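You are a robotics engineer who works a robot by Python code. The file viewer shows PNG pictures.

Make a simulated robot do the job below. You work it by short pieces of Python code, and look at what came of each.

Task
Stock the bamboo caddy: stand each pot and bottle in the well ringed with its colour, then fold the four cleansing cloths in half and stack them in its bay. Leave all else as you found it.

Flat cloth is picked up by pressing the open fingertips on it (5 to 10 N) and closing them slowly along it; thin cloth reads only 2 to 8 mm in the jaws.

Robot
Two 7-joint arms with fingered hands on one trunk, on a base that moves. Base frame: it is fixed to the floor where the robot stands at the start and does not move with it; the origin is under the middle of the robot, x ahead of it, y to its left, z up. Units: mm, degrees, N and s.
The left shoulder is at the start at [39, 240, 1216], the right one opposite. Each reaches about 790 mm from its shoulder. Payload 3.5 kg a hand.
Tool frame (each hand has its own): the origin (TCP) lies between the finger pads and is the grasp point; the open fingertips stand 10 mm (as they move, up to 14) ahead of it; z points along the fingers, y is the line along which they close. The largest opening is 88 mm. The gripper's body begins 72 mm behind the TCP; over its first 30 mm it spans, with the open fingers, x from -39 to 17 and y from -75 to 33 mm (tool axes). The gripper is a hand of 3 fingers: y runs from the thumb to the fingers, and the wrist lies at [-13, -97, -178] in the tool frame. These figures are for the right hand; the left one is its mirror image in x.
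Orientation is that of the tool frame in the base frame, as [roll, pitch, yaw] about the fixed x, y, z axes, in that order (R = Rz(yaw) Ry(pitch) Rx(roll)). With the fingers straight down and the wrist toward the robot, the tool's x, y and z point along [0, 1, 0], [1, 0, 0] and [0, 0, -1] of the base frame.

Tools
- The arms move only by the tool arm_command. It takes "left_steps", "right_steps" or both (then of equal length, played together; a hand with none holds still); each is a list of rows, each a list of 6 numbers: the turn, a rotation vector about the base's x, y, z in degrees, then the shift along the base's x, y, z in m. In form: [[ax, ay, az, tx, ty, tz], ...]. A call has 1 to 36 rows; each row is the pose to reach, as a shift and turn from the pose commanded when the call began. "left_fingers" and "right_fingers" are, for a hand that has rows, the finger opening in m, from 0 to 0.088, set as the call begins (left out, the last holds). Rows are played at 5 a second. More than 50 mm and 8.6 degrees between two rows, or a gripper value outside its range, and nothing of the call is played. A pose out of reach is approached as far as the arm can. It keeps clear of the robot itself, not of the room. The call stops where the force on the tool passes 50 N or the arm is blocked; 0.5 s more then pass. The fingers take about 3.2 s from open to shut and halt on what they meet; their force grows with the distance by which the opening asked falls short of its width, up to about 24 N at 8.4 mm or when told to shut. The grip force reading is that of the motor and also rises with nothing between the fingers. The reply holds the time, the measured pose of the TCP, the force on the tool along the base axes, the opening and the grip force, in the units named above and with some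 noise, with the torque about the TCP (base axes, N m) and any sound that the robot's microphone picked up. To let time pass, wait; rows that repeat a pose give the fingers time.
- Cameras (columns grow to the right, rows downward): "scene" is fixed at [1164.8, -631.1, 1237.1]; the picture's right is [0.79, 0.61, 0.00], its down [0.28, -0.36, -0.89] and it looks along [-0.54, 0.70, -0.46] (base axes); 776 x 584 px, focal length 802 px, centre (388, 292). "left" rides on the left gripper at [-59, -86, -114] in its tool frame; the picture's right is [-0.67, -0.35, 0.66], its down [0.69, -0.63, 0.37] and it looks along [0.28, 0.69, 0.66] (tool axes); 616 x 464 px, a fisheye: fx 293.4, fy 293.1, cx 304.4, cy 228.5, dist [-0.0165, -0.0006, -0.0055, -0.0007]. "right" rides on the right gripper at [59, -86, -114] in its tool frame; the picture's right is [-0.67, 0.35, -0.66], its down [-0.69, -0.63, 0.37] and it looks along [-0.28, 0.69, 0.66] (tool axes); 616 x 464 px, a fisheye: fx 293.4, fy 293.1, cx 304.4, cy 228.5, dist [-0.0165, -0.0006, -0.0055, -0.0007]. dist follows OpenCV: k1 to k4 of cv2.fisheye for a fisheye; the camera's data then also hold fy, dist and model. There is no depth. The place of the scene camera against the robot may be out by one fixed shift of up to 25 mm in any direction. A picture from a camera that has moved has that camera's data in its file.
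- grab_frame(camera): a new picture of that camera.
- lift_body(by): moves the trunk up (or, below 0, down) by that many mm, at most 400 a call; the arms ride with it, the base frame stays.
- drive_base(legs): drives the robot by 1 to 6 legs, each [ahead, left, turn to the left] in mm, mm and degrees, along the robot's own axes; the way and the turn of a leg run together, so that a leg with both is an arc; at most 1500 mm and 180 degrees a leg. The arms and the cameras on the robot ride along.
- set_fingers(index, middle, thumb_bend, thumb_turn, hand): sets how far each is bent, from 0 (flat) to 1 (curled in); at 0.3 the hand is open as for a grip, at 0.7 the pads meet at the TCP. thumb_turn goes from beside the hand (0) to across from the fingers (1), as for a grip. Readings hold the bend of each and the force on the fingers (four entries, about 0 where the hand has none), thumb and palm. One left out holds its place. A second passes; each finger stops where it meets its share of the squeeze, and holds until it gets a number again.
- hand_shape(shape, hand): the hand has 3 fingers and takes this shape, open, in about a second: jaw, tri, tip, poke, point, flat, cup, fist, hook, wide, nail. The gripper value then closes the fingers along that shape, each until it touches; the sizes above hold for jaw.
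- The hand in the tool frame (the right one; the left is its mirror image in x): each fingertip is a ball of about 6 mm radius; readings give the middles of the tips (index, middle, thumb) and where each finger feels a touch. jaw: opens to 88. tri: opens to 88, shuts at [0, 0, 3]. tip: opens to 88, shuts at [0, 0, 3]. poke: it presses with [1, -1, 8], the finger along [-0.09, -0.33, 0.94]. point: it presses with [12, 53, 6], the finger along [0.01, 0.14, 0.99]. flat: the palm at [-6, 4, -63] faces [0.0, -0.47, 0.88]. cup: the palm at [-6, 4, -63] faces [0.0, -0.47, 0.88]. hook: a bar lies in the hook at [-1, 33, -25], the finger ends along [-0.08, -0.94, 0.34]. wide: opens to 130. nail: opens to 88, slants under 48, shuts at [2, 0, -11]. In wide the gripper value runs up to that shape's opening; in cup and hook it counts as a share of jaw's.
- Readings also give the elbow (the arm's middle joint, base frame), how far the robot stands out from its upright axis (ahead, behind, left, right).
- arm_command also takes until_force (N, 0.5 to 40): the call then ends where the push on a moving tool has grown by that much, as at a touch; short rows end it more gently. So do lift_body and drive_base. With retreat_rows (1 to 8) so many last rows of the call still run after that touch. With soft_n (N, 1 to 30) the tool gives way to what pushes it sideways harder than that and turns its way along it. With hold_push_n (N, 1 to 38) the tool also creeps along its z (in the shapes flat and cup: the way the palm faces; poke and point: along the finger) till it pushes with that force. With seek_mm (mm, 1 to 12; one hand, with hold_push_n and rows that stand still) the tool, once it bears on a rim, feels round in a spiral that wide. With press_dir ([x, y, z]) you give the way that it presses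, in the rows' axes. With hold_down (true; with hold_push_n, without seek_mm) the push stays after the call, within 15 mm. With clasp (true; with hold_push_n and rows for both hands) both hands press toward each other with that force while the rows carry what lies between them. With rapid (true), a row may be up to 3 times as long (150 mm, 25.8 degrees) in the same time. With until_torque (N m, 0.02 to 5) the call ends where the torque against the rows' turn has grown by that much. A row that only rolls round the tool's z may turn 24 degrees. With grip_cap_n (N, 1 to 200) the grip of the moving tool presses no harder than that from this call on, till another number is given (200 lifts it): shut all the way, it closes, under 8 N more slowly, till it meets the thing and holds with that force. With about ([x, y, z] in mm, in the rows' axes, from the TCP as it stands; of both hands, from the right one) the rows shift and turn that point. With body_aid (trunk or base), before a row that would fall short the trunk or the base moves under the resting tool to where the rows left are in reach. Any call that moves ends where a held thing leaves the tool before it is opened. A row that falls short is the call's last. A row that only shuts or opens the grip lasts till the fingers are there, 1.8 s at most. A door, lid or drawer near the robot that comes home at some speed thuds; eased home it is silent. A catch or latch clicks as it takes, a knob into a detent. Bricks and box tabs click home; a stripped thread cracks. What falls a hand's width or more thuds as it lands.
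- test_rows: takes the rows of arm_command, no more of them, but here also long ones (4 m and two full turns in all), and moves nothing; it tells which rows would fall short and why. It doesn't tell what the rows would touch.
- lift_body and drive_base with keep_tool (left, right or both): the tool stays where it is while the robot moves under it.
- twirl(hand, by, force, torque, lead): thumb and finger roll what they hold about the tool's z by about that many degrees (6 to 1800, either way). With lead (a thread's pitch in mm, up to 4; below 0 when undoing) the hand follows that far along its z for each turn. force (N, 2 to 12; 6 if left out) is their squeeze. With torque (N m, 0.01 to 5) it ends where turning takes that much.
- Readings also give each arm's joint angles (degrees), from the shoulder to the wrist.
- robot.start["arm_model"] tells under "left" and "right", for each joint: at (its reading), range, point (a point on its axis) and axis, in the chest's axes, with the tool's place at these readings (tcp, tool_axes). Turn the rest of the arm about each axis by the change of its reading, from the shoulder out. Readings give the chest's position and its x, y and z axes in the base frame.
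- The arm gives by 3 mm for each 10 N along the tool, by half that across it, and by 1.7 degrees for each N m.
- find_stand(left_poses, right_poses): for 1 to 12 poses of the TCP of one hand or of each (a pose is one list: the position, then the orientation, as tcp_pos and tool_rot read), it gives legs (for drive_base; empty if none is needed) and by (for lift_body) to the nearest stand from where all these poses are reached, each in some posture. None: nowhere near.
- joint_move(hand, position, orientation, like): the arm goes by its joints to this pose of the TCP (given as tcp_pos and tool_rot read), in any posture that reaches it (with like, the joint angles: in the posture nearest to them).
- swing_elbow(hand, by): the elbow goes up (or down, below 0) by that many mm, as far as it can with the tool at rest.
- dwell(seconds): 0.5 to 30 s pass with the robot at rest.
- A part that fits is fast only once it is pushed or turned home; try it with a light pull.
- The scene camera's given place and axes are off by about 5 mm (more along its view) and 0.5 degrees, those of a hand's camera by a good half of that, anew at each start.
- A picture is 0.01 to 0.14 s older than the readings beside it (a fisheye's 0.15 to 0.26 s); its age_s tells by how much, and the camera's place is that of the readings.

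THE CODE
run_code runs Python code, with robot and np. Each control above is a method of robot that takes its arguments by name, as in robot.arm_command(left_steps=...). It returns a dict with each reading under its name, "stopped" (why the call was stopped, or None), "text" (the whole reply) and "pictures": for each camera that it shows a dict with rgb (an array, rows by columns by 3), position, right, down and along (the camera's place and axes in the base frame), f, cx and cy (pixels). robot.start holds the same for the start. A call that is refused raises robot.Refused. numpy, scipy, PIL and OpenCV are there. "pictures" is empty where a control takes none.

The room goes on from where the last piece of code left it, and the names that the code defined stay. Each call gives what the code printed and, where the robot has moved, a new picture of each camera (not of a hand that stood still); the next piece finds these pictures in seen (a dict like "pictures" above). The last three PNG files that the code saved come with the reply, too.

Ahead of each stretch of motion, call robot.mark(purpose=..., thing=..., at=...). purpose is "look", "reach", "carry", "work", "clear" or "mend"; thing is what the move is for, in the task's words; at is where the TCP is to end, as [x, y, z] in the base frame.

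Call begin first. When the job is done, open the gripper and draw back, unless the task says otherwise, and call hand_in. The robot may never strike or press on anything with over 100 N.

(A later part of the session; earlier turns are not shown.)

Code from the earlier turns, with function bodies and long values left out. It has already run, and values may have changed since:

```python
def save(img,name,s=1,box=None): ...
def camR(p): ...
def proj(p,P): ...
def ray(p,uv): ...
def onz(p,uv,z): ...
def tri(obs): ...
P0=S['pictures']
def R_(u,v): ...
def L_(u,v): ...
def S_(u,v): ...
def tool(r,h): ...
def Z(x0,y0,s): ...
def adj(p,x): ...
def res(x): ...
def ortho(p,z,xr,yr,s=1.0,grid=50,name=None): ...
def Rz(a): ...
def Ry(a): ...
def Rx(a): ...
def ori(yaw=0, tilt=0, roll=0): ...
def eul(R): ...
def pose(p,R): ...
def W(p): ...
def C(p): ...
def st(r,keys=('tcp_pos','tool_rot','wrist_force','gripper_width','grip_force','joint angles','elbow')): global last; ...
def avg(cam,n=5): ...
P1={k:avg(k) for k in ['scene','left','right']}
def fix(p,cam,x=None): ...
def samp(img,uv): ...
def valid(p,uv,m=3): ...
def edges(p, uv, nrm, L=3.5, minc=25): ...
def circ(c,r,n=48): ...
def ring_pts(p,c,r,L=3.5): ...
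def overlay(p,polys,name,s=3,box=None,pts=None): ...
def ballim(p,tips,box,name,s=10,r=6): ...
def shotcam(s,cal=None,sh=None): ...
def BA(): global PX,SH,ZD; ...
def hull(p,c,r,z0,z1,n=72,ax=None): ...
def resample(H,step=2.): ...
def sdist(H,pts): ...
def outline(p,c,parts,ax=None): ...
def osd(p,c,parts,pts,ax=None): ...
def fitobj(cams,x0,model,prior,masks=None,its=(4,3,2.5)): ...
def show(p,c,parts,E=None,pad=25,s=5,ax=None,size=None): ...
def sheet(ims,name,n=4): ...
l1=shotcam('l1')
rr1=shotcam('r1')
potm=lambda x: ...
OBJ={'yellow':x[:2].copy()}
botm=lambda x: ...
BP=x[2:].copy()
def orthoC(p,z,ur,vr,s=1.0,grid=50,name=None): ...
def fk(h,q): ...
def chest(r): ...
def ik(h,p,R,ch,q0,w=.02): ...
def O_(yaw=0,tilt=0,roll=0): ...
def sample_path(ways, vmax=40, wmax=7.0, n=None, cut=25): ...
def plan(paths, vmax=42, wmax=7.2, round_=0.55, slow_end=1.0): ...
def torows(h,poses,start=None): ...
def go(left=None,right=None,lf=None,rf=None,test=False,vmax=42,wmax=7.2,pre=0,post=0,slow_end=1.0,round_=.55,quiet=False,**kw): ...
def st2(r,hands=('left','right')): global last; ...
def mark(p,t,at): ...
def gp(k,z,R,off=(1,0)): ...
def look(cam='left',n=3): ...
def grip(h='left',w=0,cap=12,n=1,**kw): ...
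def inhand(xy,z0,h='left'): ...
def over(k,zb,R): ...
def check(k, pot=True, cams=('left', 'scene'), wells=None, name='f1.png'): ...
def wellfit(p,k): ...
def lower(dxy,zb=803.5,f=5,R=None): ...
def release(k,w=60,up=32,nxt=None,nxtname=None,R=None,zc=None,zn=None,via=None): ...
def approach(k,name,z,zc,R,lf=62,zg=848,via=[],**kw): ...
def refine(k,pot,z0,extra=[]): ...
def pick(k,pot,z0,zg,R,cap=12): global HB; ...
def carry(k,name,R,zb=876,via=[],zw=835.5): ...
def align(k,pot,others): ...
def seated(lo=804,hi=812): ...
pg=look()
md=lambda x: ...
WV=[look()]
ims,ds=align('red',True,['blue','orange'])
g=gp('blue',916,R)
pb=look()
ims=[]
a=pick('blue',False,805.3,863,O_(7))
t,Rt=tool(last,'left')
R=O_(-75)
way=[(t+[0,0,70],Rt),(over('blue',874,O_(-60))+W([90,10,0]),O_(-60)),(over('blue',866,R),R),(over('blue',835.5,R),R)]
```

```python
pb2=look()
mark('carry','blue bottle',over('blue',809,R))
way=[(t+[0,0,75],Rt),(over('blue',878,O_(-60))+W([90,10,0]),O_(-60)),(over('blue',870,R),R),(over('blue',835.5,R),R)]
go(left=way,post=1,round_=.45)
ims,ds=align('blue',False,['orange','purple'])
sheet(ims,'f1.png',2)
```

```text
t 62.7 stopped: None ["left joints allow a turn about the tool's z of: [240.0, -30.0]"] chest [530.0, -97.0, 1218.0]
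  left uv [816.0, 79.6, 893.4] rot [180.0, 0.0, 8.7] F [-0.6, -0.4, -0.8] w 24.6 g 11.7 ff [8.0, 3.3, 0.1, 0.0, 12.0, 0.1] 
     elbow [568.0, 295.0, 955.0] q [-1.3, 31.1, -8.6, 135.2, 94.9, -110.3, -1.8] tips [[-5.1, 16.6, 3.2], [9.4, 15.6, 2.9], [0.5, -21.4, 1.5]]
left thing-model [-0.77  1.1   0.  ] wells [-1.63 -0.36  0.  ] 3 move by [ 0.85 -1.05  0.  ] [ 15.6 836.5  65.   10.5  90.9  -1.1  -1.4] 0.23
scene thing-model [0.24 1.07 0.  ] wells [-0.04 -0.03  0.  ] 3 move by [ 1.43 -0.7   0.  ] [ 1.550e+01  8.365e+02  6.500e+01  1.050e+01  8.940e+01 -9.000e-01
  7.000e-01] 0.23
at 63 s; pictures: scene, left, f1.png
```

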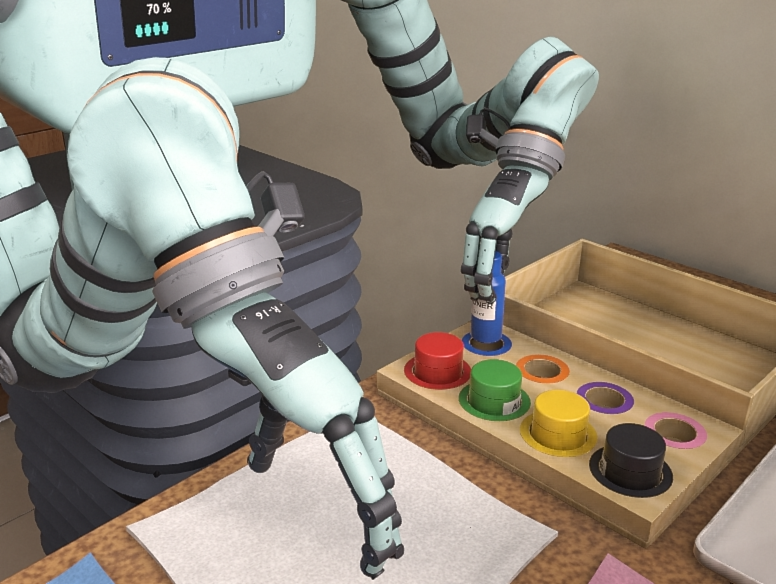

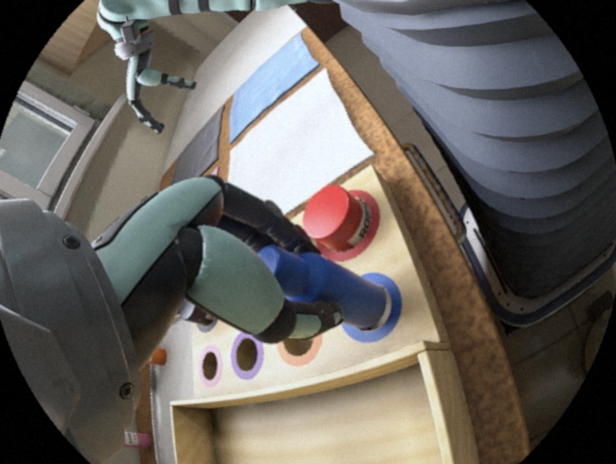

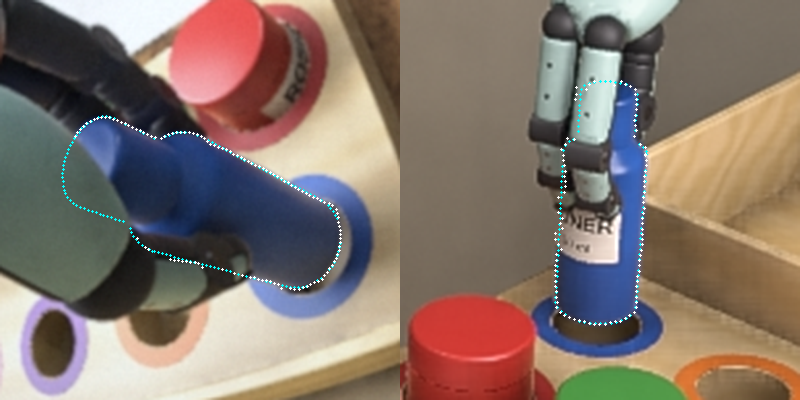

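```python
r=lower(np.mean(ds,0),805); seated()
release('blue bottle',42)
t,Rt=tool(last,'left'); R=O_(-10); g=gp('orange',916,R)
way=[(np.r_[t[:2],922],Rt),(W([930,75,925]),O_(-55)),(g,R)]
go(left=way+[(gp('orange',862,R),R)],test=True)
mark('reach','orange bottle',gp('orange',862,R))
go(left=way,post=1,round_=.35,lf=48)
a=refine('orange',False,805.3)
sheet([a],'f1.png',1)
```

```text
t 64.8 stopped: stopped in row 7 (left hand): the force on the tool changed by as much as was asked; the commanded pose now lies on the row's line, as far along as the tool got ["left joints allow a turn about the tool's z of: [240.0, -70.0]", "stopped in row 7 (left hand): the force on the tool changed by as much as was asked; the commanded pose now lies on the row's line, as far along as the tool got"] chest [530.0, -97.0, 1218.0]
  left uv [817.6, 79.0, 866.3] rot [180.0, 0.0, 8.8] F [-1.1, 0.5, -0.5] w 23.7 g 12.1 ff [8.7, 3.7, 0.1, 0.1, 12.6, 0.0] 
     elbow [555.0, 282.0, 948.0] q [-3.6, 28.3, -9.4, 131.4, 90.3, -107.5, -8.4] tips [[-6.0, 16.6, 2.7], [8.1, 15.8, 2.4], [-1.3, -20.8, 2.9]]
base now [818.6  79.8 809.4]
t 66.2 stopped: None ["left joints allow a turn about the tool's z of: [240.0, -70.0]"] chest [530.0, -97.0, 1218.0]
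  left uv [817.4, 78.8, 866.0] rot [180.0, 0.0, 8.8] F [-1.1, 0.1, -1.7] w 42.0 g 0.1 ff [0.1, 0.0, 0.1, 0.0, 0.1, 0.1] 
     elbow [555.0, 282.0, 948.0] q [-3.6, 28.2, -9.4, 131.4, 90.3, -107.5, -8.5] tips [[-4.8, 26.9, 2.5], [9.4, 27.3, 3.2], [0.3, -27.7, 3.5]]
14 rows: every row is in reach
left fingertips at the last pose, as now bent (base frame): [[1238.0, -121.0, 859.0], [1242.0, -108.0, 859.0], [1187.0, -100.0, 859.0]]
t 69.5 stopped: None ["left joints allow a turn about the tool's z of: [30.0, -50.0]"] chest [531.0, -97.0, 1218.0]
  left uv [1217.7, 29.3, 916.2] rot [179.8, -0.1, 73.3] F [-1.8, -0.2, -0.4] w 46.8 g 0.1 ff [0.1, 0.0, 0.0, 0.0, 0.0, 0.0] 
     elbow [847.0, 141.0, 1074.0] q [59.9, 10.6, -12.9, 49.1, 38.7, -74.2, 30.3] tips [[-4.8, 30.1, 2.9], [9.3, 30.4, 3.3], [-0.1, -30.2, 2.8]]
orange at [1218.66   30.08    0.  ] moved [ 0.39 -0.65  0.  ] [ 15.2 805.3  65.   10.5  89.5] 0.23
at 69 s; pictures: scene, left, f1.png
```

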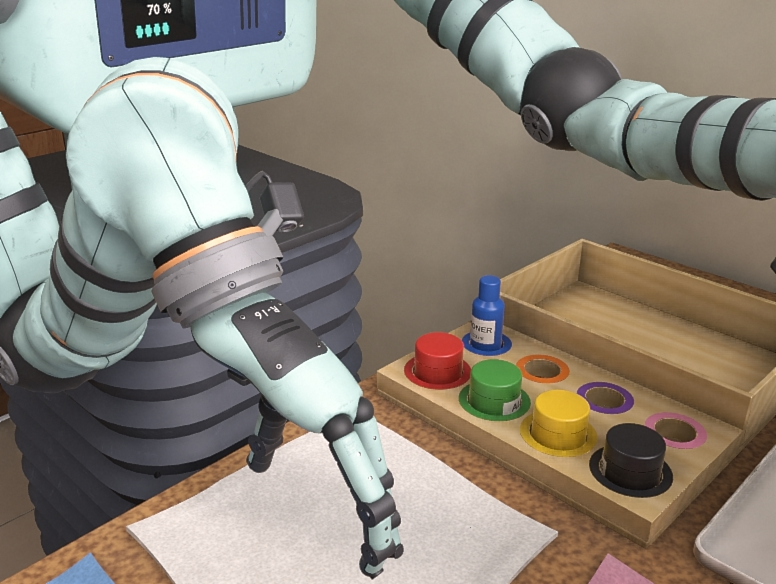

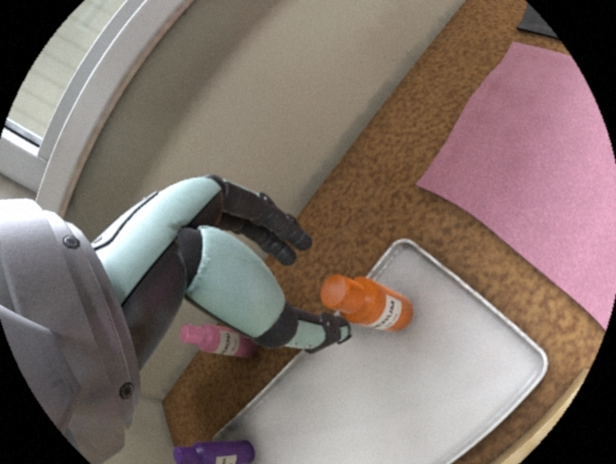

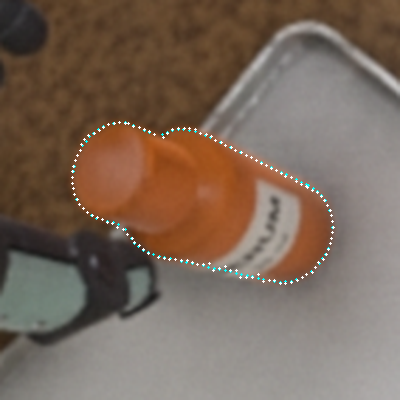

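```python
po=look()
a=pick('orange',False,805.3,863,O_(-10))
assert 18<last['left_gripper_width']<33
t,Rt=tool(last,'left'); R=O_(-50)
way=[(t+[0,0,68],Rt),(over('orange',872,R),R),(over('orange',835.5,R),R)]
rows=torows('left',plan({'left':[(t,Rt)]+way})['left']); tx=robot.test_rows(left_steps=rows)['text']; print(tx); assert 'every row' in tx
mark('carry','orange bottle',over('orange',809,R))
go(left=way,post=1,round_=.45)
ims,ds=align('orange',False,['purple','pink'])
sheet([a]+ims,'f1.png',3)
```

```text
t 71.3 stopped: None ["left joints allow a turn about the tool's z of: [20.0, -40.0]"] chest [532.0, -98.0, 1218.0]
  left uv [1219.4, 28.9, 862.9] rot [179.8, -0.1, 73.3] F [-1.9, 0.3, -0.5] w 46.8 g 0.0 ff [0.1, 0.0, 0.0, 0.1, 0.0, 0.1] 
     elbow [847.0, 131.0, 1073.0] q [60.3, 9.0, -15.2, 37.9, 35.7, -61.1, 25.1] tips [[-4.8, 30.1, 2.9], [9.3, 30.4, 3.3], [-0.1, -30.2, 2.8]]
t 72.9 stopped: None ["left joints allow a turn about the tool's z of: [20.0, -40.0]"] chest [532.0, -98.0, 1218.0]
  left uv [1219.4, 28.8, 862.8] rot [179.8, -0.1, 73.3] F [-1.8, 0.3, -0.8] w 24.6 g 12.0 ff [7.5, 3.2, 0.0, 0.0, 10.7, 0.0] 
     elbow [847.0, 131.0, 1073.0] q [60.3, 9.0, -15.2, 37.9, 35.7, -61.0, 25.1] tips [[-6.4, 18.7, 4.0], [8.7, 18.2, 3.3], [0.1, -20.3, 1.3]]
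orange at [1218.69   29.96    0.  ] moved [ 0.03 -0.12  0.  ] [ 15.7 805.3  66.8  11.4  91. ] 0.3
HB [ 0.9  -1.08 57.5 ]
every row is in reach
left fingertips at the last pose, as now bent (base frame): [[896.0, -41.0, 889.0], [908.0, -32.0, 890.0], [880.0, -6.0, 891.0]]
t 75.7 stopped: None ["left joints allow a turn about the tool's z of: [270.0, -80.0]"] chest [530.0, -97.0, 1218.0]
  left uv [887.4, 78.8, 893.2] rot [-179.9, 0.2, 33.6] F [-2.2, 0.1, -0.2] w 23.4 g 11.7 ff [8.1, 2.9, 0.0, 0.0, 11.5, 0.0] 
     elbow [603.0, 280.0, 948.0] q [5.2, 28.2, -10.7, 129.8, 76.4, -103.0, 15.8] tips [[-6.4, 18.7, 4.0], [8.7, 18.2, 3.3], [-0.8, -20.2, 3.4]]
left thing-model [-0.21 -0.35  0.  ] wells [-1.21 -0.4   0.  ] 1 move by [-0.25  0.14  0.  ] [ 15.6 835.7  65.   11.   90.3   0.9  -2.3] 0.21
scene thing-model [ 0.84 -0.23  0.  ] wells [-0.01 -0.01  0.  ] 3 move by [-0.1   0.42  0.  ] [ 15.6 835.7  64.9  10.5  89.5  -1.3   1. ] 0.33
at 76 s; pictures: scene, left, f1.png
```

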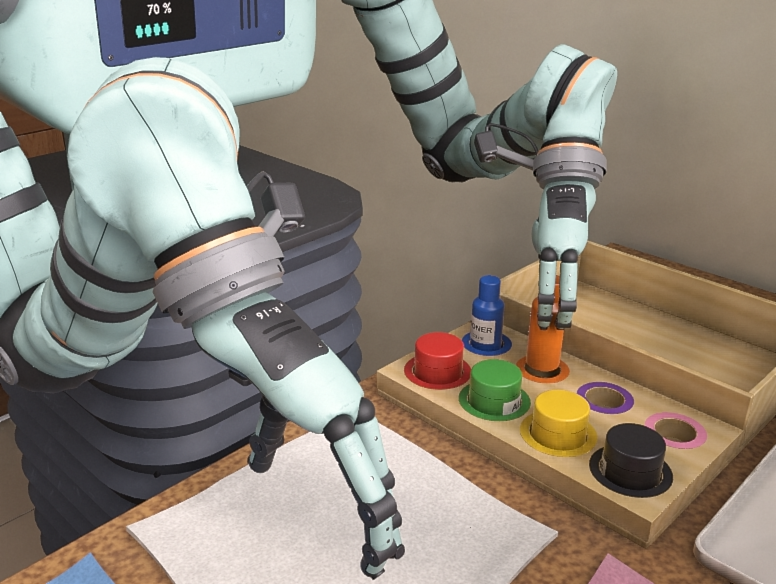

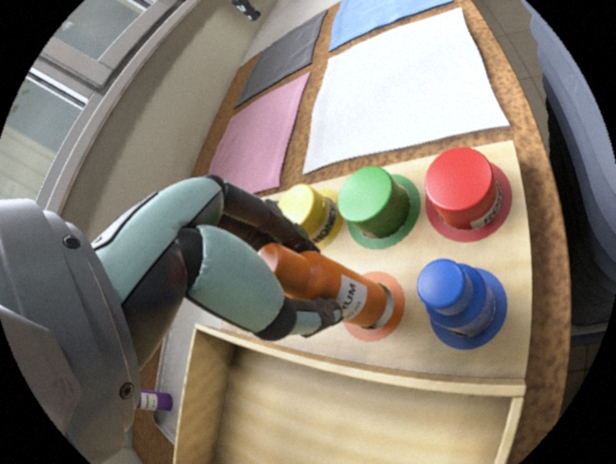

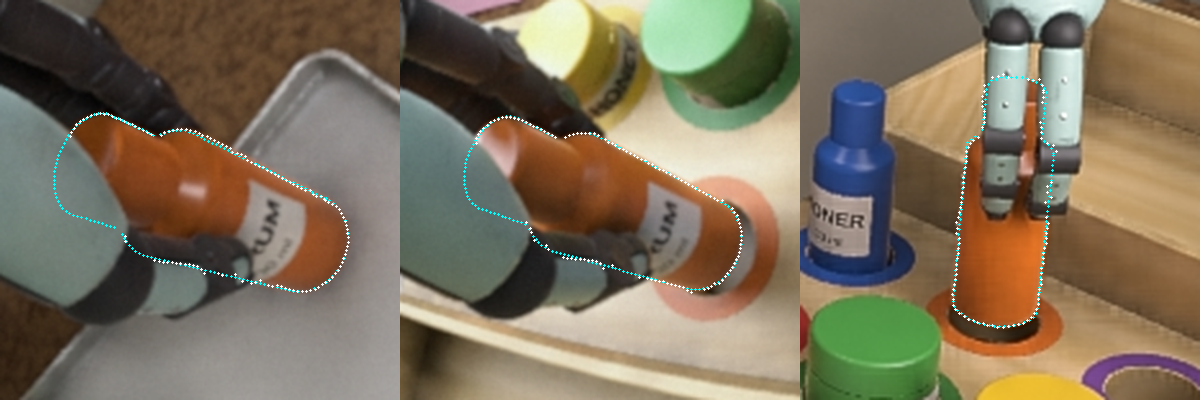

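```python
WV.append(look())
r=lower(np.mean(ds,0),805); seated()
release('orange bottle',42)
t,Rt=tool(last,'left'); R=O_(10); g=gp('purple',916,R)
way=[(np.r_[t[:2],924],Rt),(g,R)]
def ok(way,h='left'):
    rows=torows(h,plan({h:[tool(last,h)]+way})[h]); tx=robot.test_rows(**{h+'_steps':rows})['text']
    if 'every row' not in tx: print(tx); raise RuntimeError('reach')
ok(way+[(gp('purple',862,R),R)])
mark('reach','purple bottle',gp('purple',862,R))
go(left=way,post=1,round_=.35,lf=48)
a0=refine('purple',False,805.3); pp=look()
a=pick('purple',False,805.3,863,R)
assert 18<last['left_gripper_width']<33
t,Rt=tool(last,'left'); R=O_(-40)
way=[(t+[0,0,74],Rt),(over('purple',878,R),R),(over('purple',835.5,R),R)]; ok(way)
mark('carry','purple bottle',over('purple',809,R))
go(left=way,post=1,round_=.45)
ims,ds=align('purple',False,['pink'])
sheet([a0,a]+ims,'f1.png',4)
```

```text
t 77.9 stopped: stopped in row 7 (left hand): the force on the tool changed by as much as was asked; the commanded pose now lies on the row's line, as far along as the tool got ["left joints allow a turn about the tool's z of: [260.0, -70.0]", "stopped in row 7 (left hand): the force on the tool changed by as much as was asked; the commanded pose now lies on the row's line, as far along as the tool got"] chest [530.0, -97.0, 1218.0]
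  left uv [887.1, 79.3, 866.8] rot [-179.9, 0.2, 33.6] F [-0.7, 0.9, -0.7] w 23.7 g 12.2 ff [8.4, 4.5, 0.0, 0.1, 11.8, 0.0] 
     elbow [589.0, 272.0, 943.0] q [2.7, 26.6, -11.5, 126.5, 72.2, -97.9, 9.7] tips [[-4.6, 18.2, 4.7], [9.0, 17.2, 3.1], [-0.8, -20.2, 3.4]]
base now [886.9  80.7 809.3]
t 79.8 stopped: None ["left joints allow a turn about the tool's z of: [260.0, -70.0]"] chest [530.0, -97.0, 1218.0]
  left uv [887.2, 79.1, 865.9] rot [-179.9, 0.2, 33.6] F [-0.8, 0.6, -1.5] w 41.1 g 0.1 ff [0.1, 0.0, 0.1, 0.0, 0.0, 0.0] 
     elbow [589.0, 272.0, 943.0] q [2.7, 26.5, -11.6, 126.4, 72.0, -97.8, 9.5] tips [[-5.0, 26.9, 4.1], [9.3, 26.8, 3.2], [-0.4, -28.2, 2.9]]
t 82.6 stopped: None ["left joints allow a turn about the tool's z of: [30.0, -50.0]"] chest [531.0, -97.0, 1217.0]
  left uv [1215.9, 269.0, 916.1] rot [-180.0, 0.3, 93.6] F [-1.6, -0.4, -0.8] w 47.1 g 0.1 ff [0.0, 0.0, 0.1, 0.0, 0.0, 0.1] 
     elbow [829.0, 240.0, 1079.0] q [54.2, 28.3, -2.9, 47.4, 41.8, -73.0, 29.3] tips [[-4.8, 29.7, 3.8], [9.5, 30.2, 3.3], [0.4, -30.6, 2.2]]
purple at [1215.4   270.78    0.  ] moved [0.03 0.5  0.  ] [ 15.2 805.3  65.   10.5  90.6] 0.32
t 84.5 stopped: None ["left joints allow a turn about the tool's z of: [20.0, -40.0]"] chest [532.0, -97.0, 1218.0]
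  left uv [1217.0, 268.8, 862.6] rot [-179.9, -0.2, 93.5] F [-1.0, 1.1, -0.5] w 47.1 g 0.1 ff [0.0, 0.0, 0.0, 0.0, 0.1, 0.1] 
     elbow [833.0, 229.0, 1078.0] q [55.1, 26.3, -5.4, 36.0, 38.5, -60.2, 23.7] tips [[-4.8, 29.7, 3.8], [9.5, 30.2, 3.3], [0.4, -30.6, 2.2]]
t 86.3 stopped: None ["left joints allow a turn about the tool's z of: [20.0, -40.0]"] chest [532.0, -97.0, 1218.0]
  left uv [1216.9, 268.8, 862.5] rot [-179.9, -0.2, 93.5] F [-1.0, 0.9, -0.2] w 23.7 g 12.1 ff [8.9, 4.3, 0.0, 0.0, 12.5, 0.0] 
     elbow [833.0, 229.0, 1078.0] q [55.1, 26.3, -5.4, 36.0, 38.5, -60.2, 23.6] tips [[-5.0, 17.5, 3.8], [8.5, 17.7, 2.8], [0.0, -20.3, 1.4]]
purple at [1215.49  270.66    0.  ] moved [ 0.09 -0.12  0.  ] [ 15.3 805.3  67.9  11.8  89.4] 0.26
HB [ 1.9  -0.96 57.21]
t 89.1 stopped: None ["left joints allow a turn about the tool's z of: [260.0, -70.0]"] chest [531.0, -97.0, 1218.0]
  left uv [955.7, 78.1, 893.4] rot [-180.0, 0.0, 43.7] F [-0.9, 0.2, -0.4] w 23.1 g 12.5 ff [8.5, 4.3, 0.0, 0.0, 11.8, 0.0] 
     elbow [652.0, 253.0, 946.0] q [13.9, 23.3, -10.3, 119.2, 68.6, -102.4, 20.8] tips [[-5.5, 16.8, 3.3], [8.5, 17.7, 2.8], [0.1, -20.6, 2.1]]
left thing-model [-0.38 -0.12  0.  ] wells [-2.06 -0.06  0.  ] 1 move by [-0.79 -0.29  0.  ] [ 1.550e+01  8.362e+02  6.490e+01  1.050e+01  8.990e+01  6.000e-01
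 -6.000e-01] 0.17
scene thing-model [0.42 0.62 0.  ] wells [ 0.01 -0.02  0.  ] 2 move by [ 0.47 -1.    0.  ] [1.600e+01 8.362e+02 6.490e+01 1.070e+01 8.940e+01 4.000e-01 1.600e+00] 0.31
at 89 s; pictures: scene, left, f1.png
```

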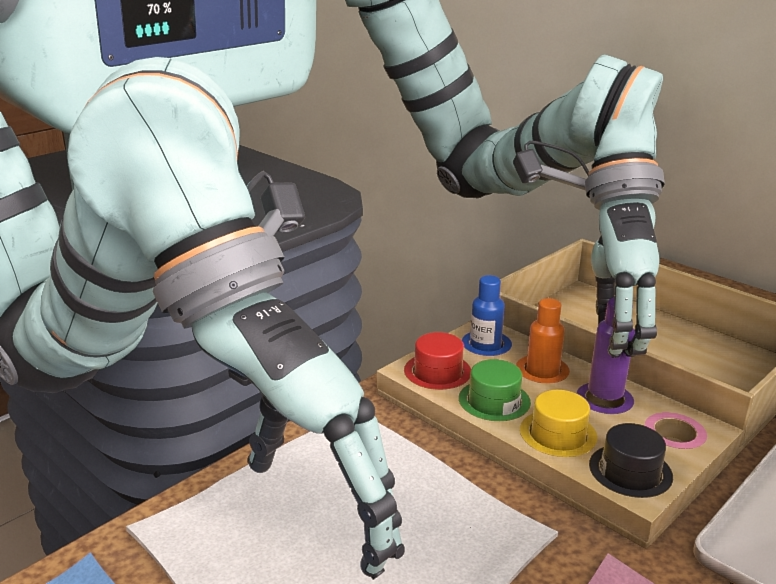

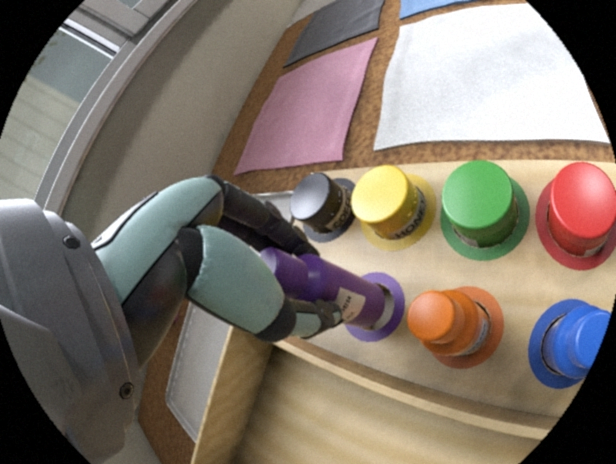

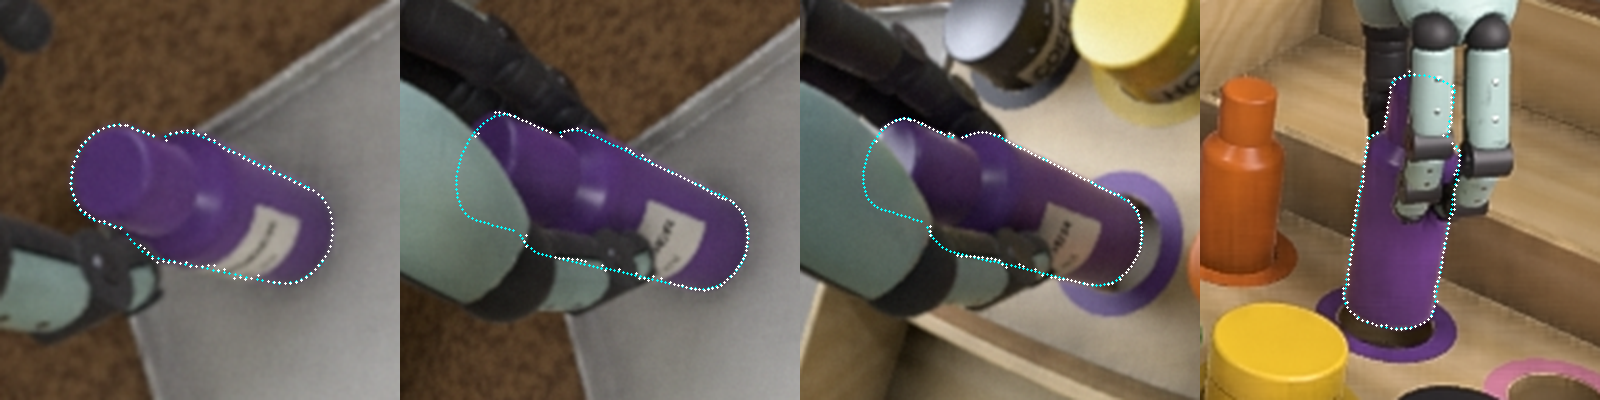

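```python
WV.append(look())
r=lower(np.mean(ds,0),805); seated()
release('purple bottle',42)
x,E,m=fitobj([pb,pb2,po,pp,l1],[*OBJ['pink'],BP[0],802,*BP[2:]],botm,[20,20,.02,.5,.1,.05,.1],its=(4,3,2.5)); print(C([*x[:2],0]),x[2:],m); OBJ['pink']=x[:2].copy()
sheet([show(p,*botm(x),e) for p,e in zip([pb,pb2,po,pp],E)],'f1.png',4)
for tilt in [0,5,10,15,20,25,30]:
    R=O_(3,tilt); tx=robot.test_rows(left_steps=torows('left',[(gp('pink',860,R),R)]))['text']; print(tilt,tx.split('\n')[0])
for by in [-100,-150,-200,-250]:
    pass
```

```text
t 91.3 stopped: stopped in row 7 (left hand): the force on the tool changed by as much as was asked; the commanded pose now lies on the row's line, as far along as the tool got ["left joints allow a turn about the tool's z of: [260.0, -70.0]", "stopped in row 7 (left hand): the force on the tool changed by as much as was asked; the commanded pose now lies on the row's line, as far along as the tool got"] chest [530.0, -97.0, 1217.0]
  left uv [955.5, 76.7, 866.4] rot [179.9, 0.0, 43.7] F [-1.0, 0.3, 0.6] w 23.4 g 12.0 ff [8.3, 4.2, 0.0, 0.1, 12.5, 0.2] 
     elbow [638.0, 245.0, 939.0] q [11.6, 21.4, -10.8, 116.2, 64.4, -97.3, 15.4] tips [[-5.5, 16.8, 3.3], [8.5, 17.7, 2.8], [0.1, -20.6, 2.1]]
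base now [956.   78.7 809.2]
t 93.2 stopped: None ["left joints allow a turn about the tool's z of: [260.0, -70.0]"] chest [530.0, -97.0, 1217.0]
  left uv [956.3, 77.5, 865.3] rot [179.9, 0.0, 43.8] F [-1.5, 0.3, -0.2] w 41.7 g 0.0 ff [0.0, 0.0, 0.0, 0.0, 0.1, 0.1] 
     elbow [638.0, 245.0, 939.0] q [11.6, 21.5, -10.8, 115.9, 64.4, -97.0, 15.1] tips [[-4.5, 27.0, 4.3], [9.6, 26.4, 3.1], [-0.3, -27.8, 2.5]]
[1328.78338978  191.41175558    0.        ] [ 16.49491073 801.09067322  62.50842673  10.4986047   89.40900184] 0.3680959620029398
0 left hand would fall short: row 1 (row 1: the arm is stretched; short by 94.0 mm and 10.0 degrees; the last pose is in reach with the trunk moved by -250.0 mm; with body_aid the robot looks for a place from which the rows are in reach)
5 left hand would fall short: row 1 (row 1: the arm is stretched; short by 83.0 mm and 9.0 degrees; the last pose is in reach with the trunk moved by -250.0 mm; with body_aid the robot looks for a place from which the rows are in reach)
10 left hand would fall short: row 1 (row 1: the arm is stretched; short by 73.0 mm and 8.0 degrees; the last pose is in reach with the trunk moved by -200.0 mm; with body_aid the robot looks for a place from which the rows are in reach)
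15 left hand would fall short: row 1 (row 1: the arm is stretched; short by 66.0 mm and 8.0 degrees; the last pose is in reach with the trunk moved by -200.0 mm; with body_aid the robot looks for a place from which the rows are in reach)
20 left hand would fall short: row 1 (row 1: the arm is stretched; short by 57.0 mm and 7.0 degrees; the last pose is in reach with the trunk moved by -150.0 mm; with body_aid the robot looks for a place from which the rows are in reach)
25 left hand would fall short: row 1 (row 1: the arm is stretched; short by 50.0 mm and 6.0 degrees; the last pose is in reach with the trunk moved by -150.0 mm; with body_aid the robot looks for a place from which the rows are in reach)
30 left hand would fall short: row 1 (row 1: the arm is stretched; short by 46.0 mm and 6.0 degrees; the last pose is in reach with the trunk moved by -150.0 mm; with body_aid the robot looks for a place from which the rows are in reach)
at 93 s; pictures: scene, left, f1.png
```

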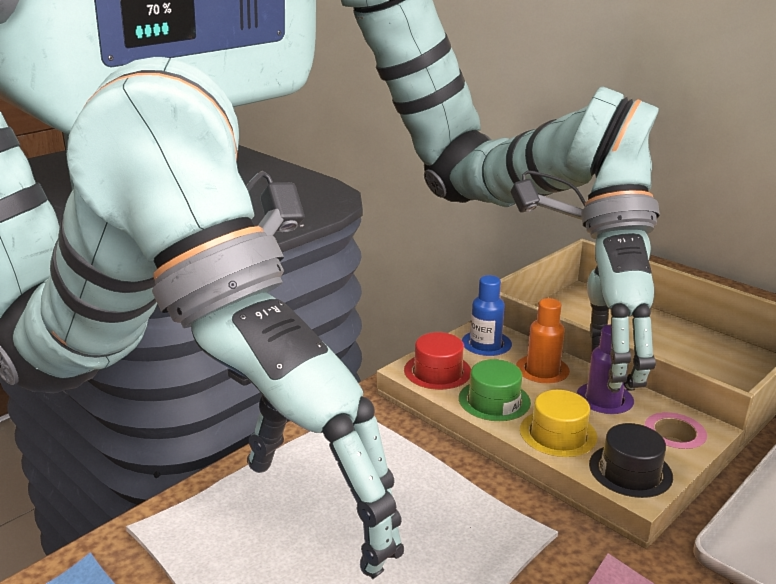

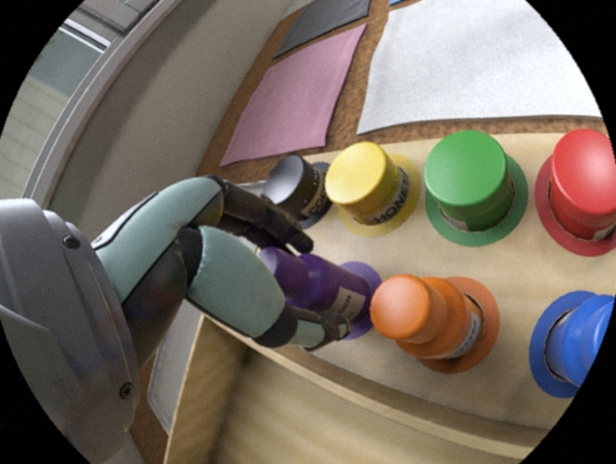

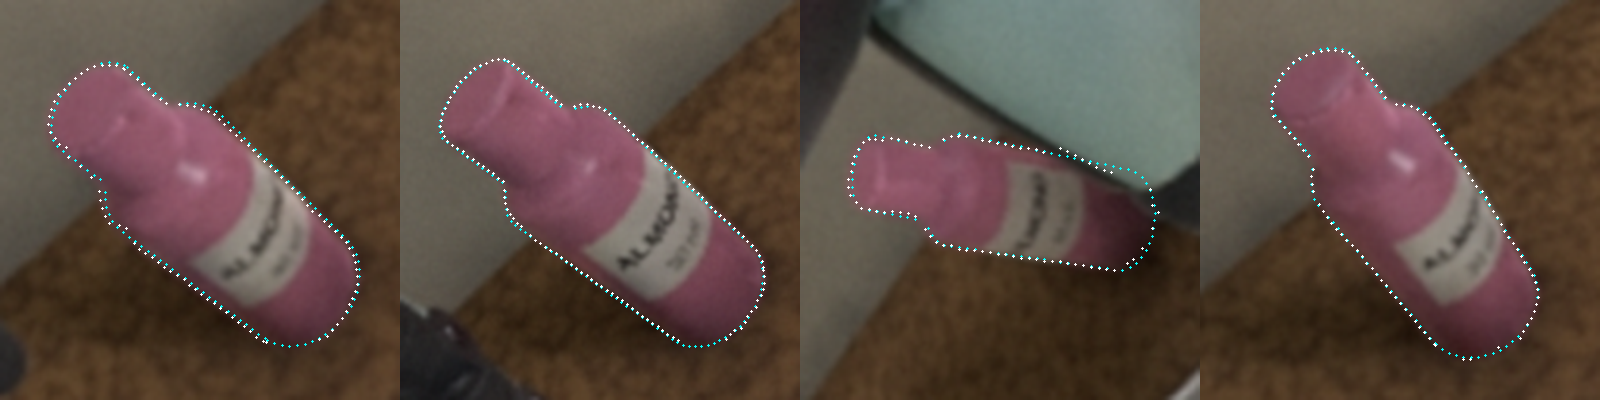

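```python
X,e=tri([(l1,(133,91)),(shotcam('l2'),(92,81))]); print('sill corner',np.round(C(X)),e)
t,Rt=tool(last,'left'); tr_,Rr_=tool(last,'right'); R=O_(3,3)
wl=[(np.r_[t[:2],924],Rt),(W([1245,190,955]),R)]
wr=[(tr_+W([20,0,2]),Rr_),(W([1185,-280,965]),O_(0))]
go(left=wl,right=wr,test=True)
mark('reach','pink bottle',gp('pink',858,R))
go(left=wl,right=wr,lf=48,rf=60,round_=.35)
```

```text
sill corner [1384.  239. 1060.] [1.1, 1.1]
11 rows: every row is in reach
left fingertips at the last pose, as now bent (base frame): [[1285.0, 41.0, 952.0], [1286.0, 56.0, 953.0], [1230.0, 50.0, 951.0]]
right fingertips at the last pose, as now bent (base frame): [[1194.0, -413.0, 964.0], [1193.0, -427.0, 963.0], [1095.0, -407.0, 965.0]]
t 95.9 stopped: None ["left joints allow a turn about the tool's z of: [30.0, -50.0]", "right joints allow a turn about the tool's z of: [80.0, -70.0]"] chest [533.0, -97.0, 1218.0]
  left uv [1244.9, 190.3, 955.4] rot [177.1, 0.2, 86.2] F [-0.7, 0.1, -1.0] w 47.4 g 0.0 ff [0.0, 0.0, 0.0, 0.0, 0.0, 0.1] 
     elbow [849.0, 206.0, 1095.0] q [60.1, 23.0, -4.3, 47.2, 40.6, -73.9, 27.9] tips [[-5.5, 29.7, 3.9], [9.9, 30.8, 3.2], [-0.2, -30.1, 3.1]]
  right uv [1184.7, -280.7, 965.0] rot [179.9, 0.1, 83.4] F [0.5, 2.3, 0.2] w 61.2 g 0.0 ff [0.0, 0.1, 0.1, 0.0, 0.0, 0.0] 
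     elbow [826.0, -370.0, 1042.0] q [51.2, 15.3, -6.8, 73.5, 41.2, -97.1, 46.8] tips [[5.2, 35.6, 3.7], [-9.0, 35.6, 2.7], [-0.4, -35.4, 2.9]]
at 96 s; pictures: scene, right, left
```

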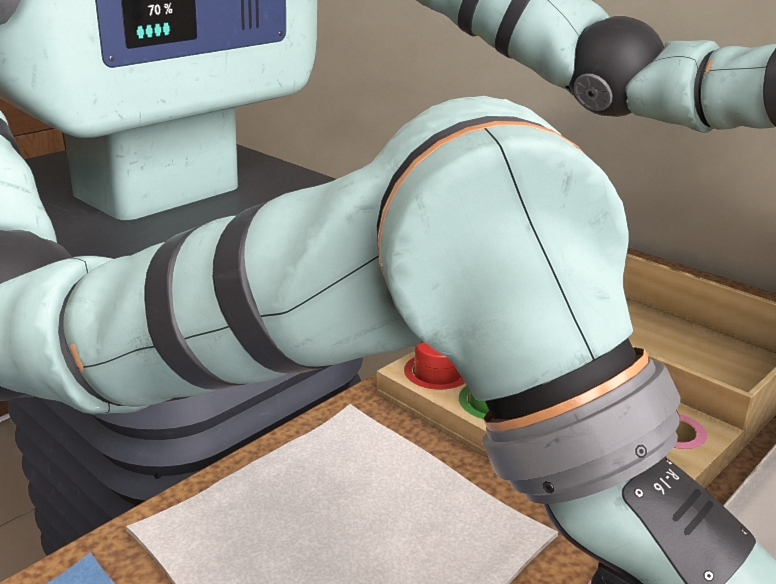

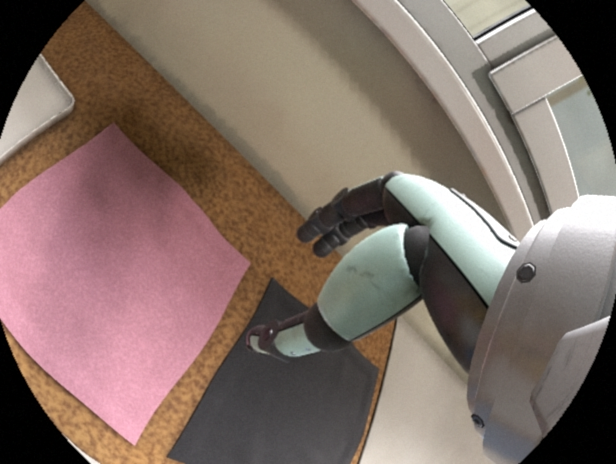

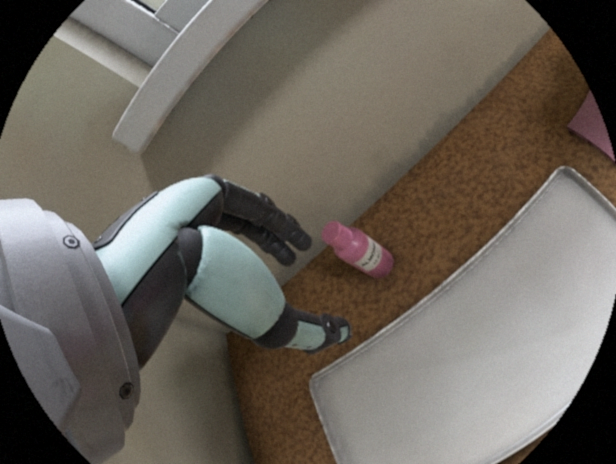

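```python
RV=[look('right')]; pq=look('left')
mark('reach','pink bottle',gp('pink',858,R))
r=robot.lift_body(by=-240,keep_tool='both'); st2(r); print(r['chest axes'],r['trunk travel left (down, up)'])
for tilt in [0,3,6,10]:
    R=O_(3,tilt); tx=robot.test_rows(left_steps=torows('left',[(gp('pink',912,R),R),(gp('pink',858,R),R)]))['text']; print(tilt,tx.split('\n')[0])
ch=chest(last)
for tilt in [0,3,6,10]:
    R=O_(3,tilt); q,e,pts=ik('left',gp('pink',858,R),R,ch,np.array(last['left_joint angles'])); print(tilt,q.round(),e,C(pts[3]).round())
```

```text
t 99.5 stopped: None ['right hand out of reach, approached as far as the arm can: row 1'] chest [616.0, -96.0, 995.0]
  left uv [1245.2, 190.5, 956.6] rot [176.8, 0.1, 86.2] F [-1.1, 0.5, -1.0] w 47.4 g 0.1 ff [0.0, 0.0, 0.0, 0.1, 0.1, 0.1] 
     elbow [954.0, 202.0, 907.0] q [84.5, 28.2, 13.0, 80.4, 63.5, -136.5, 55.2] tips [[-5.5, 29.7, 3.9], [9.9, 30.8, 3.2], [-0.2, -30.1, 3.1]]
  right uv [1184.9, -279.8, 966.4] rot [179.7, 0.1, 83.4] F [0.8, 1.2, 0.3] w 61.2 g 0.0 ff [0.1, 0.1, 0.0, 0.0, 0.0, 0.0] 
     elbow [947.0, -233.0, 901.0] q [91.9, -2.9, 31.1, 96.2, 48.6, -165.4, 59.7] tips [[5.2, 35.6, 3.7], [-9.0, 35.6, 2.7], [-0.4, -35.4, 2.9]]
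[[0.9318, -0.0992, -0.3492], [0.1057, 0.9944, -0.0006], [0.3473, -0.0363, 0.937]] [-86.0, 368.0]
0 every row is in reach
3 every row is in reach
6 every row is in reach
10 every row is in reach
0 [ 89.  30.   1.  47.  48. -96.  34.] 0.02114461607855203 [964. 200. 930.]
3 [ 86.  30.   1.  52.  47. -95.  35.] 0.01616217019480981 [960. 205. 915.]
6 [ 83.  30.   2.  57.  46. -93.  35.] 0.013434923299246152 [954. 210. 901.]
10 [ 80.  30.   2.  62.  45. -91.  35.] 0.012005967766859929 [947. 215. 885.]
at 100 s; pictures: scene
```

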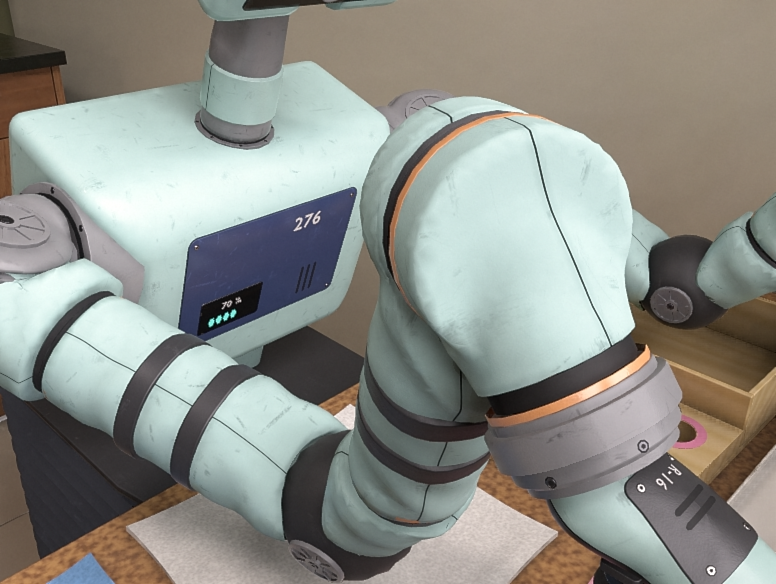

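```python
R=O_(3); g=gp('pink',912,R)
go(left=[(g+W([-15,0,18]),R),(g,R)],post=1,round_=.4)
p=look()
x,E,m=fitobj([p,pb2,pp],[*OBJ['pink'],BP[0],801.5,*BP[2:]],botm,[20,20,.02,.3,.1,.05,.1]); print(C([*x[:2],0]),x[2:],m)
a=refine('pink',False,801.5); sheet([a],'f1.png',1)
```

```text
t 101.3 stopped: None ["left joints allow a turn about the tool's z of: [30.0, -40.0]"] chest [617.0, -96.0, 994.0]
  left uv [1328.6, 189.6, 910.3] rot [-179.7, -0.1, 86.7] F [-1.2, 1.4, -0.4] w 47.4 g 0.1 ff [0.0, 0.1, 0.1, 0.0, 0.0, 0.0] 
     elbow [968.0, 195.0, 967.0] q [95.3, 31.5, 1.7, 44.6, 49.5, -102.3, 36.3] tips [[-5.5, 29.7, 3.9], [9.9, 30.8, 3.2], [-0.2, -30.1, 3.1]]
[1328.33650567  191.18905436    0.        ] [ 16.46502244 801.30040377  62.34731397  10.50300545  89.3962918 ] 0.31602978183070074
pink at [1326.38  189.7     0.  ] moved [-2.41 -1.71  0.  ] [ 16.1 801.5  62.4  10.5  89.4] 0.13
at 101 s; pictures: scene, left, f1.png
```

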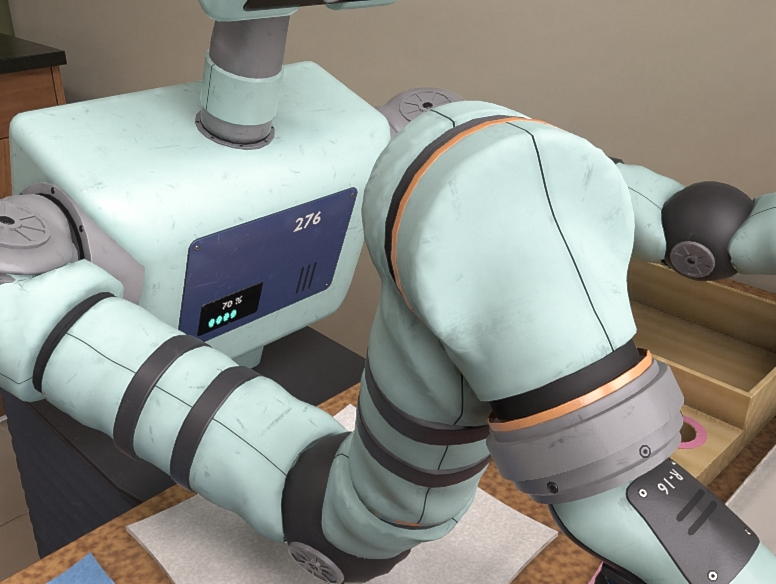

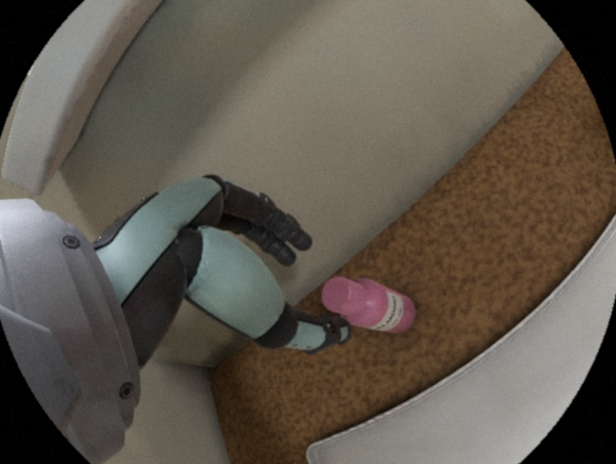

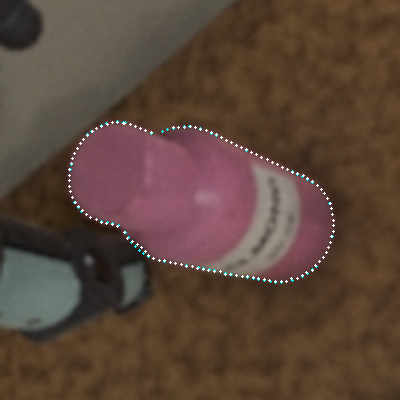

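```python
a=pick('pink',False,801.5,858.5,R)
assert 18<last['left_gripper_width']<33
t,Rt=tool(last,'left')
mark('carry','pink bottle',over('pink',809,O_(-35)))
go(left=[(t+[0,0,50],Rt),(W([1290,190,950]),Rt),(W([1240,188,958]),Rt)])
r=robot.lift_body(by=206,keep_tool='both'); st2(r); print(r['chest axes'],r['trunk travel left (down, up)'])
sheet([a],'f1.png',1)
```

```text
t 103.0 stopped: None ["left joints allow a turn about the tool's z of: [30.0, -50.0]"] chest [617.0, -96.0, 994.0]
  left uv [1326.4, 188.0, 858.3] rot [-179.9, 0.2, 86.2] F [-1.0, -0.4, -1.0] w 47.4 g 0.1 ff [0.1, 0.1, 0.1, 0.1, 0.1, 0.0] 
     elbow [960.0, 201.0, 926.0] q [87.8, 30.3, 1.6, 49.9, 48.8, -98.4, 35.7] tips [[-5.5, 29.7, 3.9], [9.9, 30.8, 3.2], [-0.2, -30.1, 3.1]]
t 104.7 stopped: None ["left joints allow a turn about the tool's z of: [30.0, -50.0]"] chest [617.0, -96.0, 994.0]
  left uv [1326.4, 188.0, 858.2] rot [-179.9, 0.2, 86.2] F [-1.2, -0.3, -0.8] w 23.1 g 8.9 ff [5.2, 3.4, 0.0, 0.0, 8.5, 0.0] 
     elbow [960.0, 201.0, 926.0] q [87.7, 30.3, 1.6, 49.9, 48.8, -98.4, 35.7] tips [[-4.8, 17.1, 4.1], [8.7, 18.1, 3.2], [0.5, -19.3, 3.1]]
pink at [1326.81  191.01    0.  ] moved [0.43 1.31 0.  ] [ 16.  801.5  63.5  10.3  90.5] 0.2
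HB [ 3.22  0.61 56.69]
t 106.2 stopped: None ["left joints allow a turn about the tool's z of: [70.0, -90.0]"] chest [617.0, -96.0, 994.0]
  left uv [1240.2, 189.4, 958.7] rot [179.8, -0.1, 86.2] F [0.2, -0.6, -3.3] w 24.0 g 11.8 ff [8.0, 3.9, 0.0, 0.1, 11.5, 0.0] 
     elbow [960.0, 191.0, 915.0] q [86.6, 26.4, 15.3, 78.6, 64.6, -142.7, 57.4] tips [[-6.2, 17.0, 3.1], [8.7, 18.1, 3.2], [-1.0, -20.2, 1.9]]
t 109.8 stopped: None [] chest [534.0, -97.0, 1214.0]
  left uv [1240.0, 188.0, 957.3] rot [-179.9, -0.1, 86.2] F [-0.6, 0.8, -2.0] w 24.0 g 12.0 ff [8.0, 3.8, 0.1, 0.0, 11.4, 0.0] 
     elbow [854.0, 204.0, 1097.0] q [61.7, 22.9, -4.0, 46.8, 42.1, -78.8, 29.5] tips [[-6.2, 17.0, 3.1], [8.7, 18.1, 3.2], [-1.0, -20.2, 1.9]]
  right uv [1185.5, -280.0, 963.7] rot [-179.8, -0.1, 83.4] F [1.8, 0.5, 0.1] w 61.2 g 0.0 ff [0.0, 0.0, 0.0, 0.1, 0.0, 0.0] 
     elbow [825.0, -346.0, 1033.0] q [51.5, 9.8, 1.0, 73.5, 35.6, -99.1, 41.8] tips [[5.2, 35.6, 3.7], [-9.0, 35.6, 2.7], [-0.4, -35.4, 2.9]]
[[0.9914, -0.1054, -0.0774], [0.1057, 0.9944, -0.0003], [0.077, -0.0079, 0.997]] [-292.0, 162.0]
at 110 s; pictures: scene, left, f1.png
```

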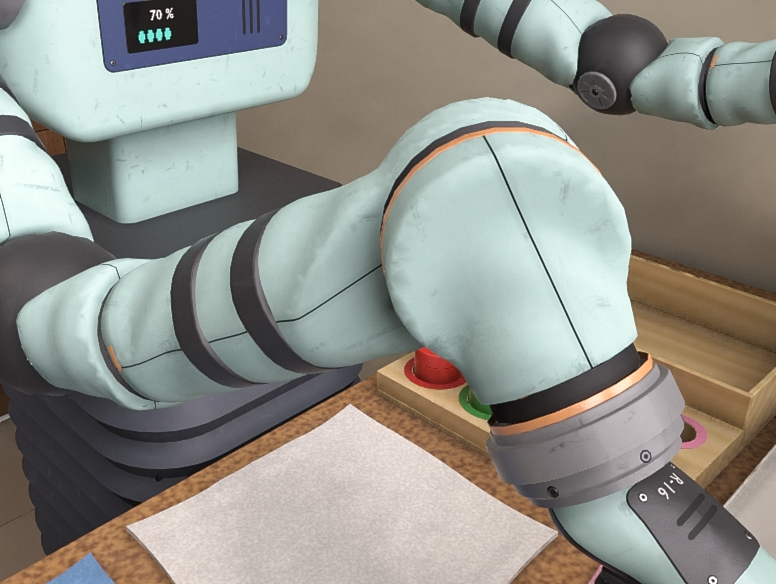

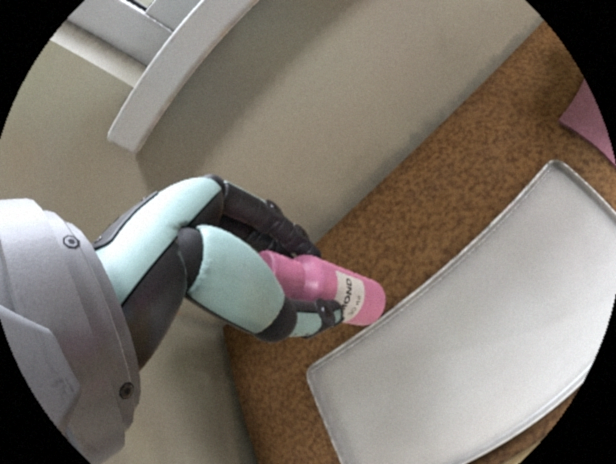

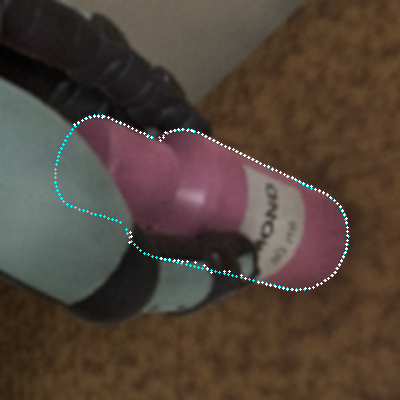

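```python
ims=[orthoC(p,805,(730,1330),(-620,-20),1.2,grid=50) for p in [shotcam('s'),rr1,RV[0],WV[0],WV[1],WV[2]]]
save(np.vstack([np.hstack(ims[:3]),np.hstack(ims[3:])]),'o1.png')
orthoC(fix(P0['scene'],'scene'),805,(730,1100),(-400,-20),3,name='o2.png');
orthoC(fix(P1['scene'],'scene'),950,(300,800),(-350,150),2,name='o3.png');
```

```text
at 110 s; pictures: o2.png, o3.png
```

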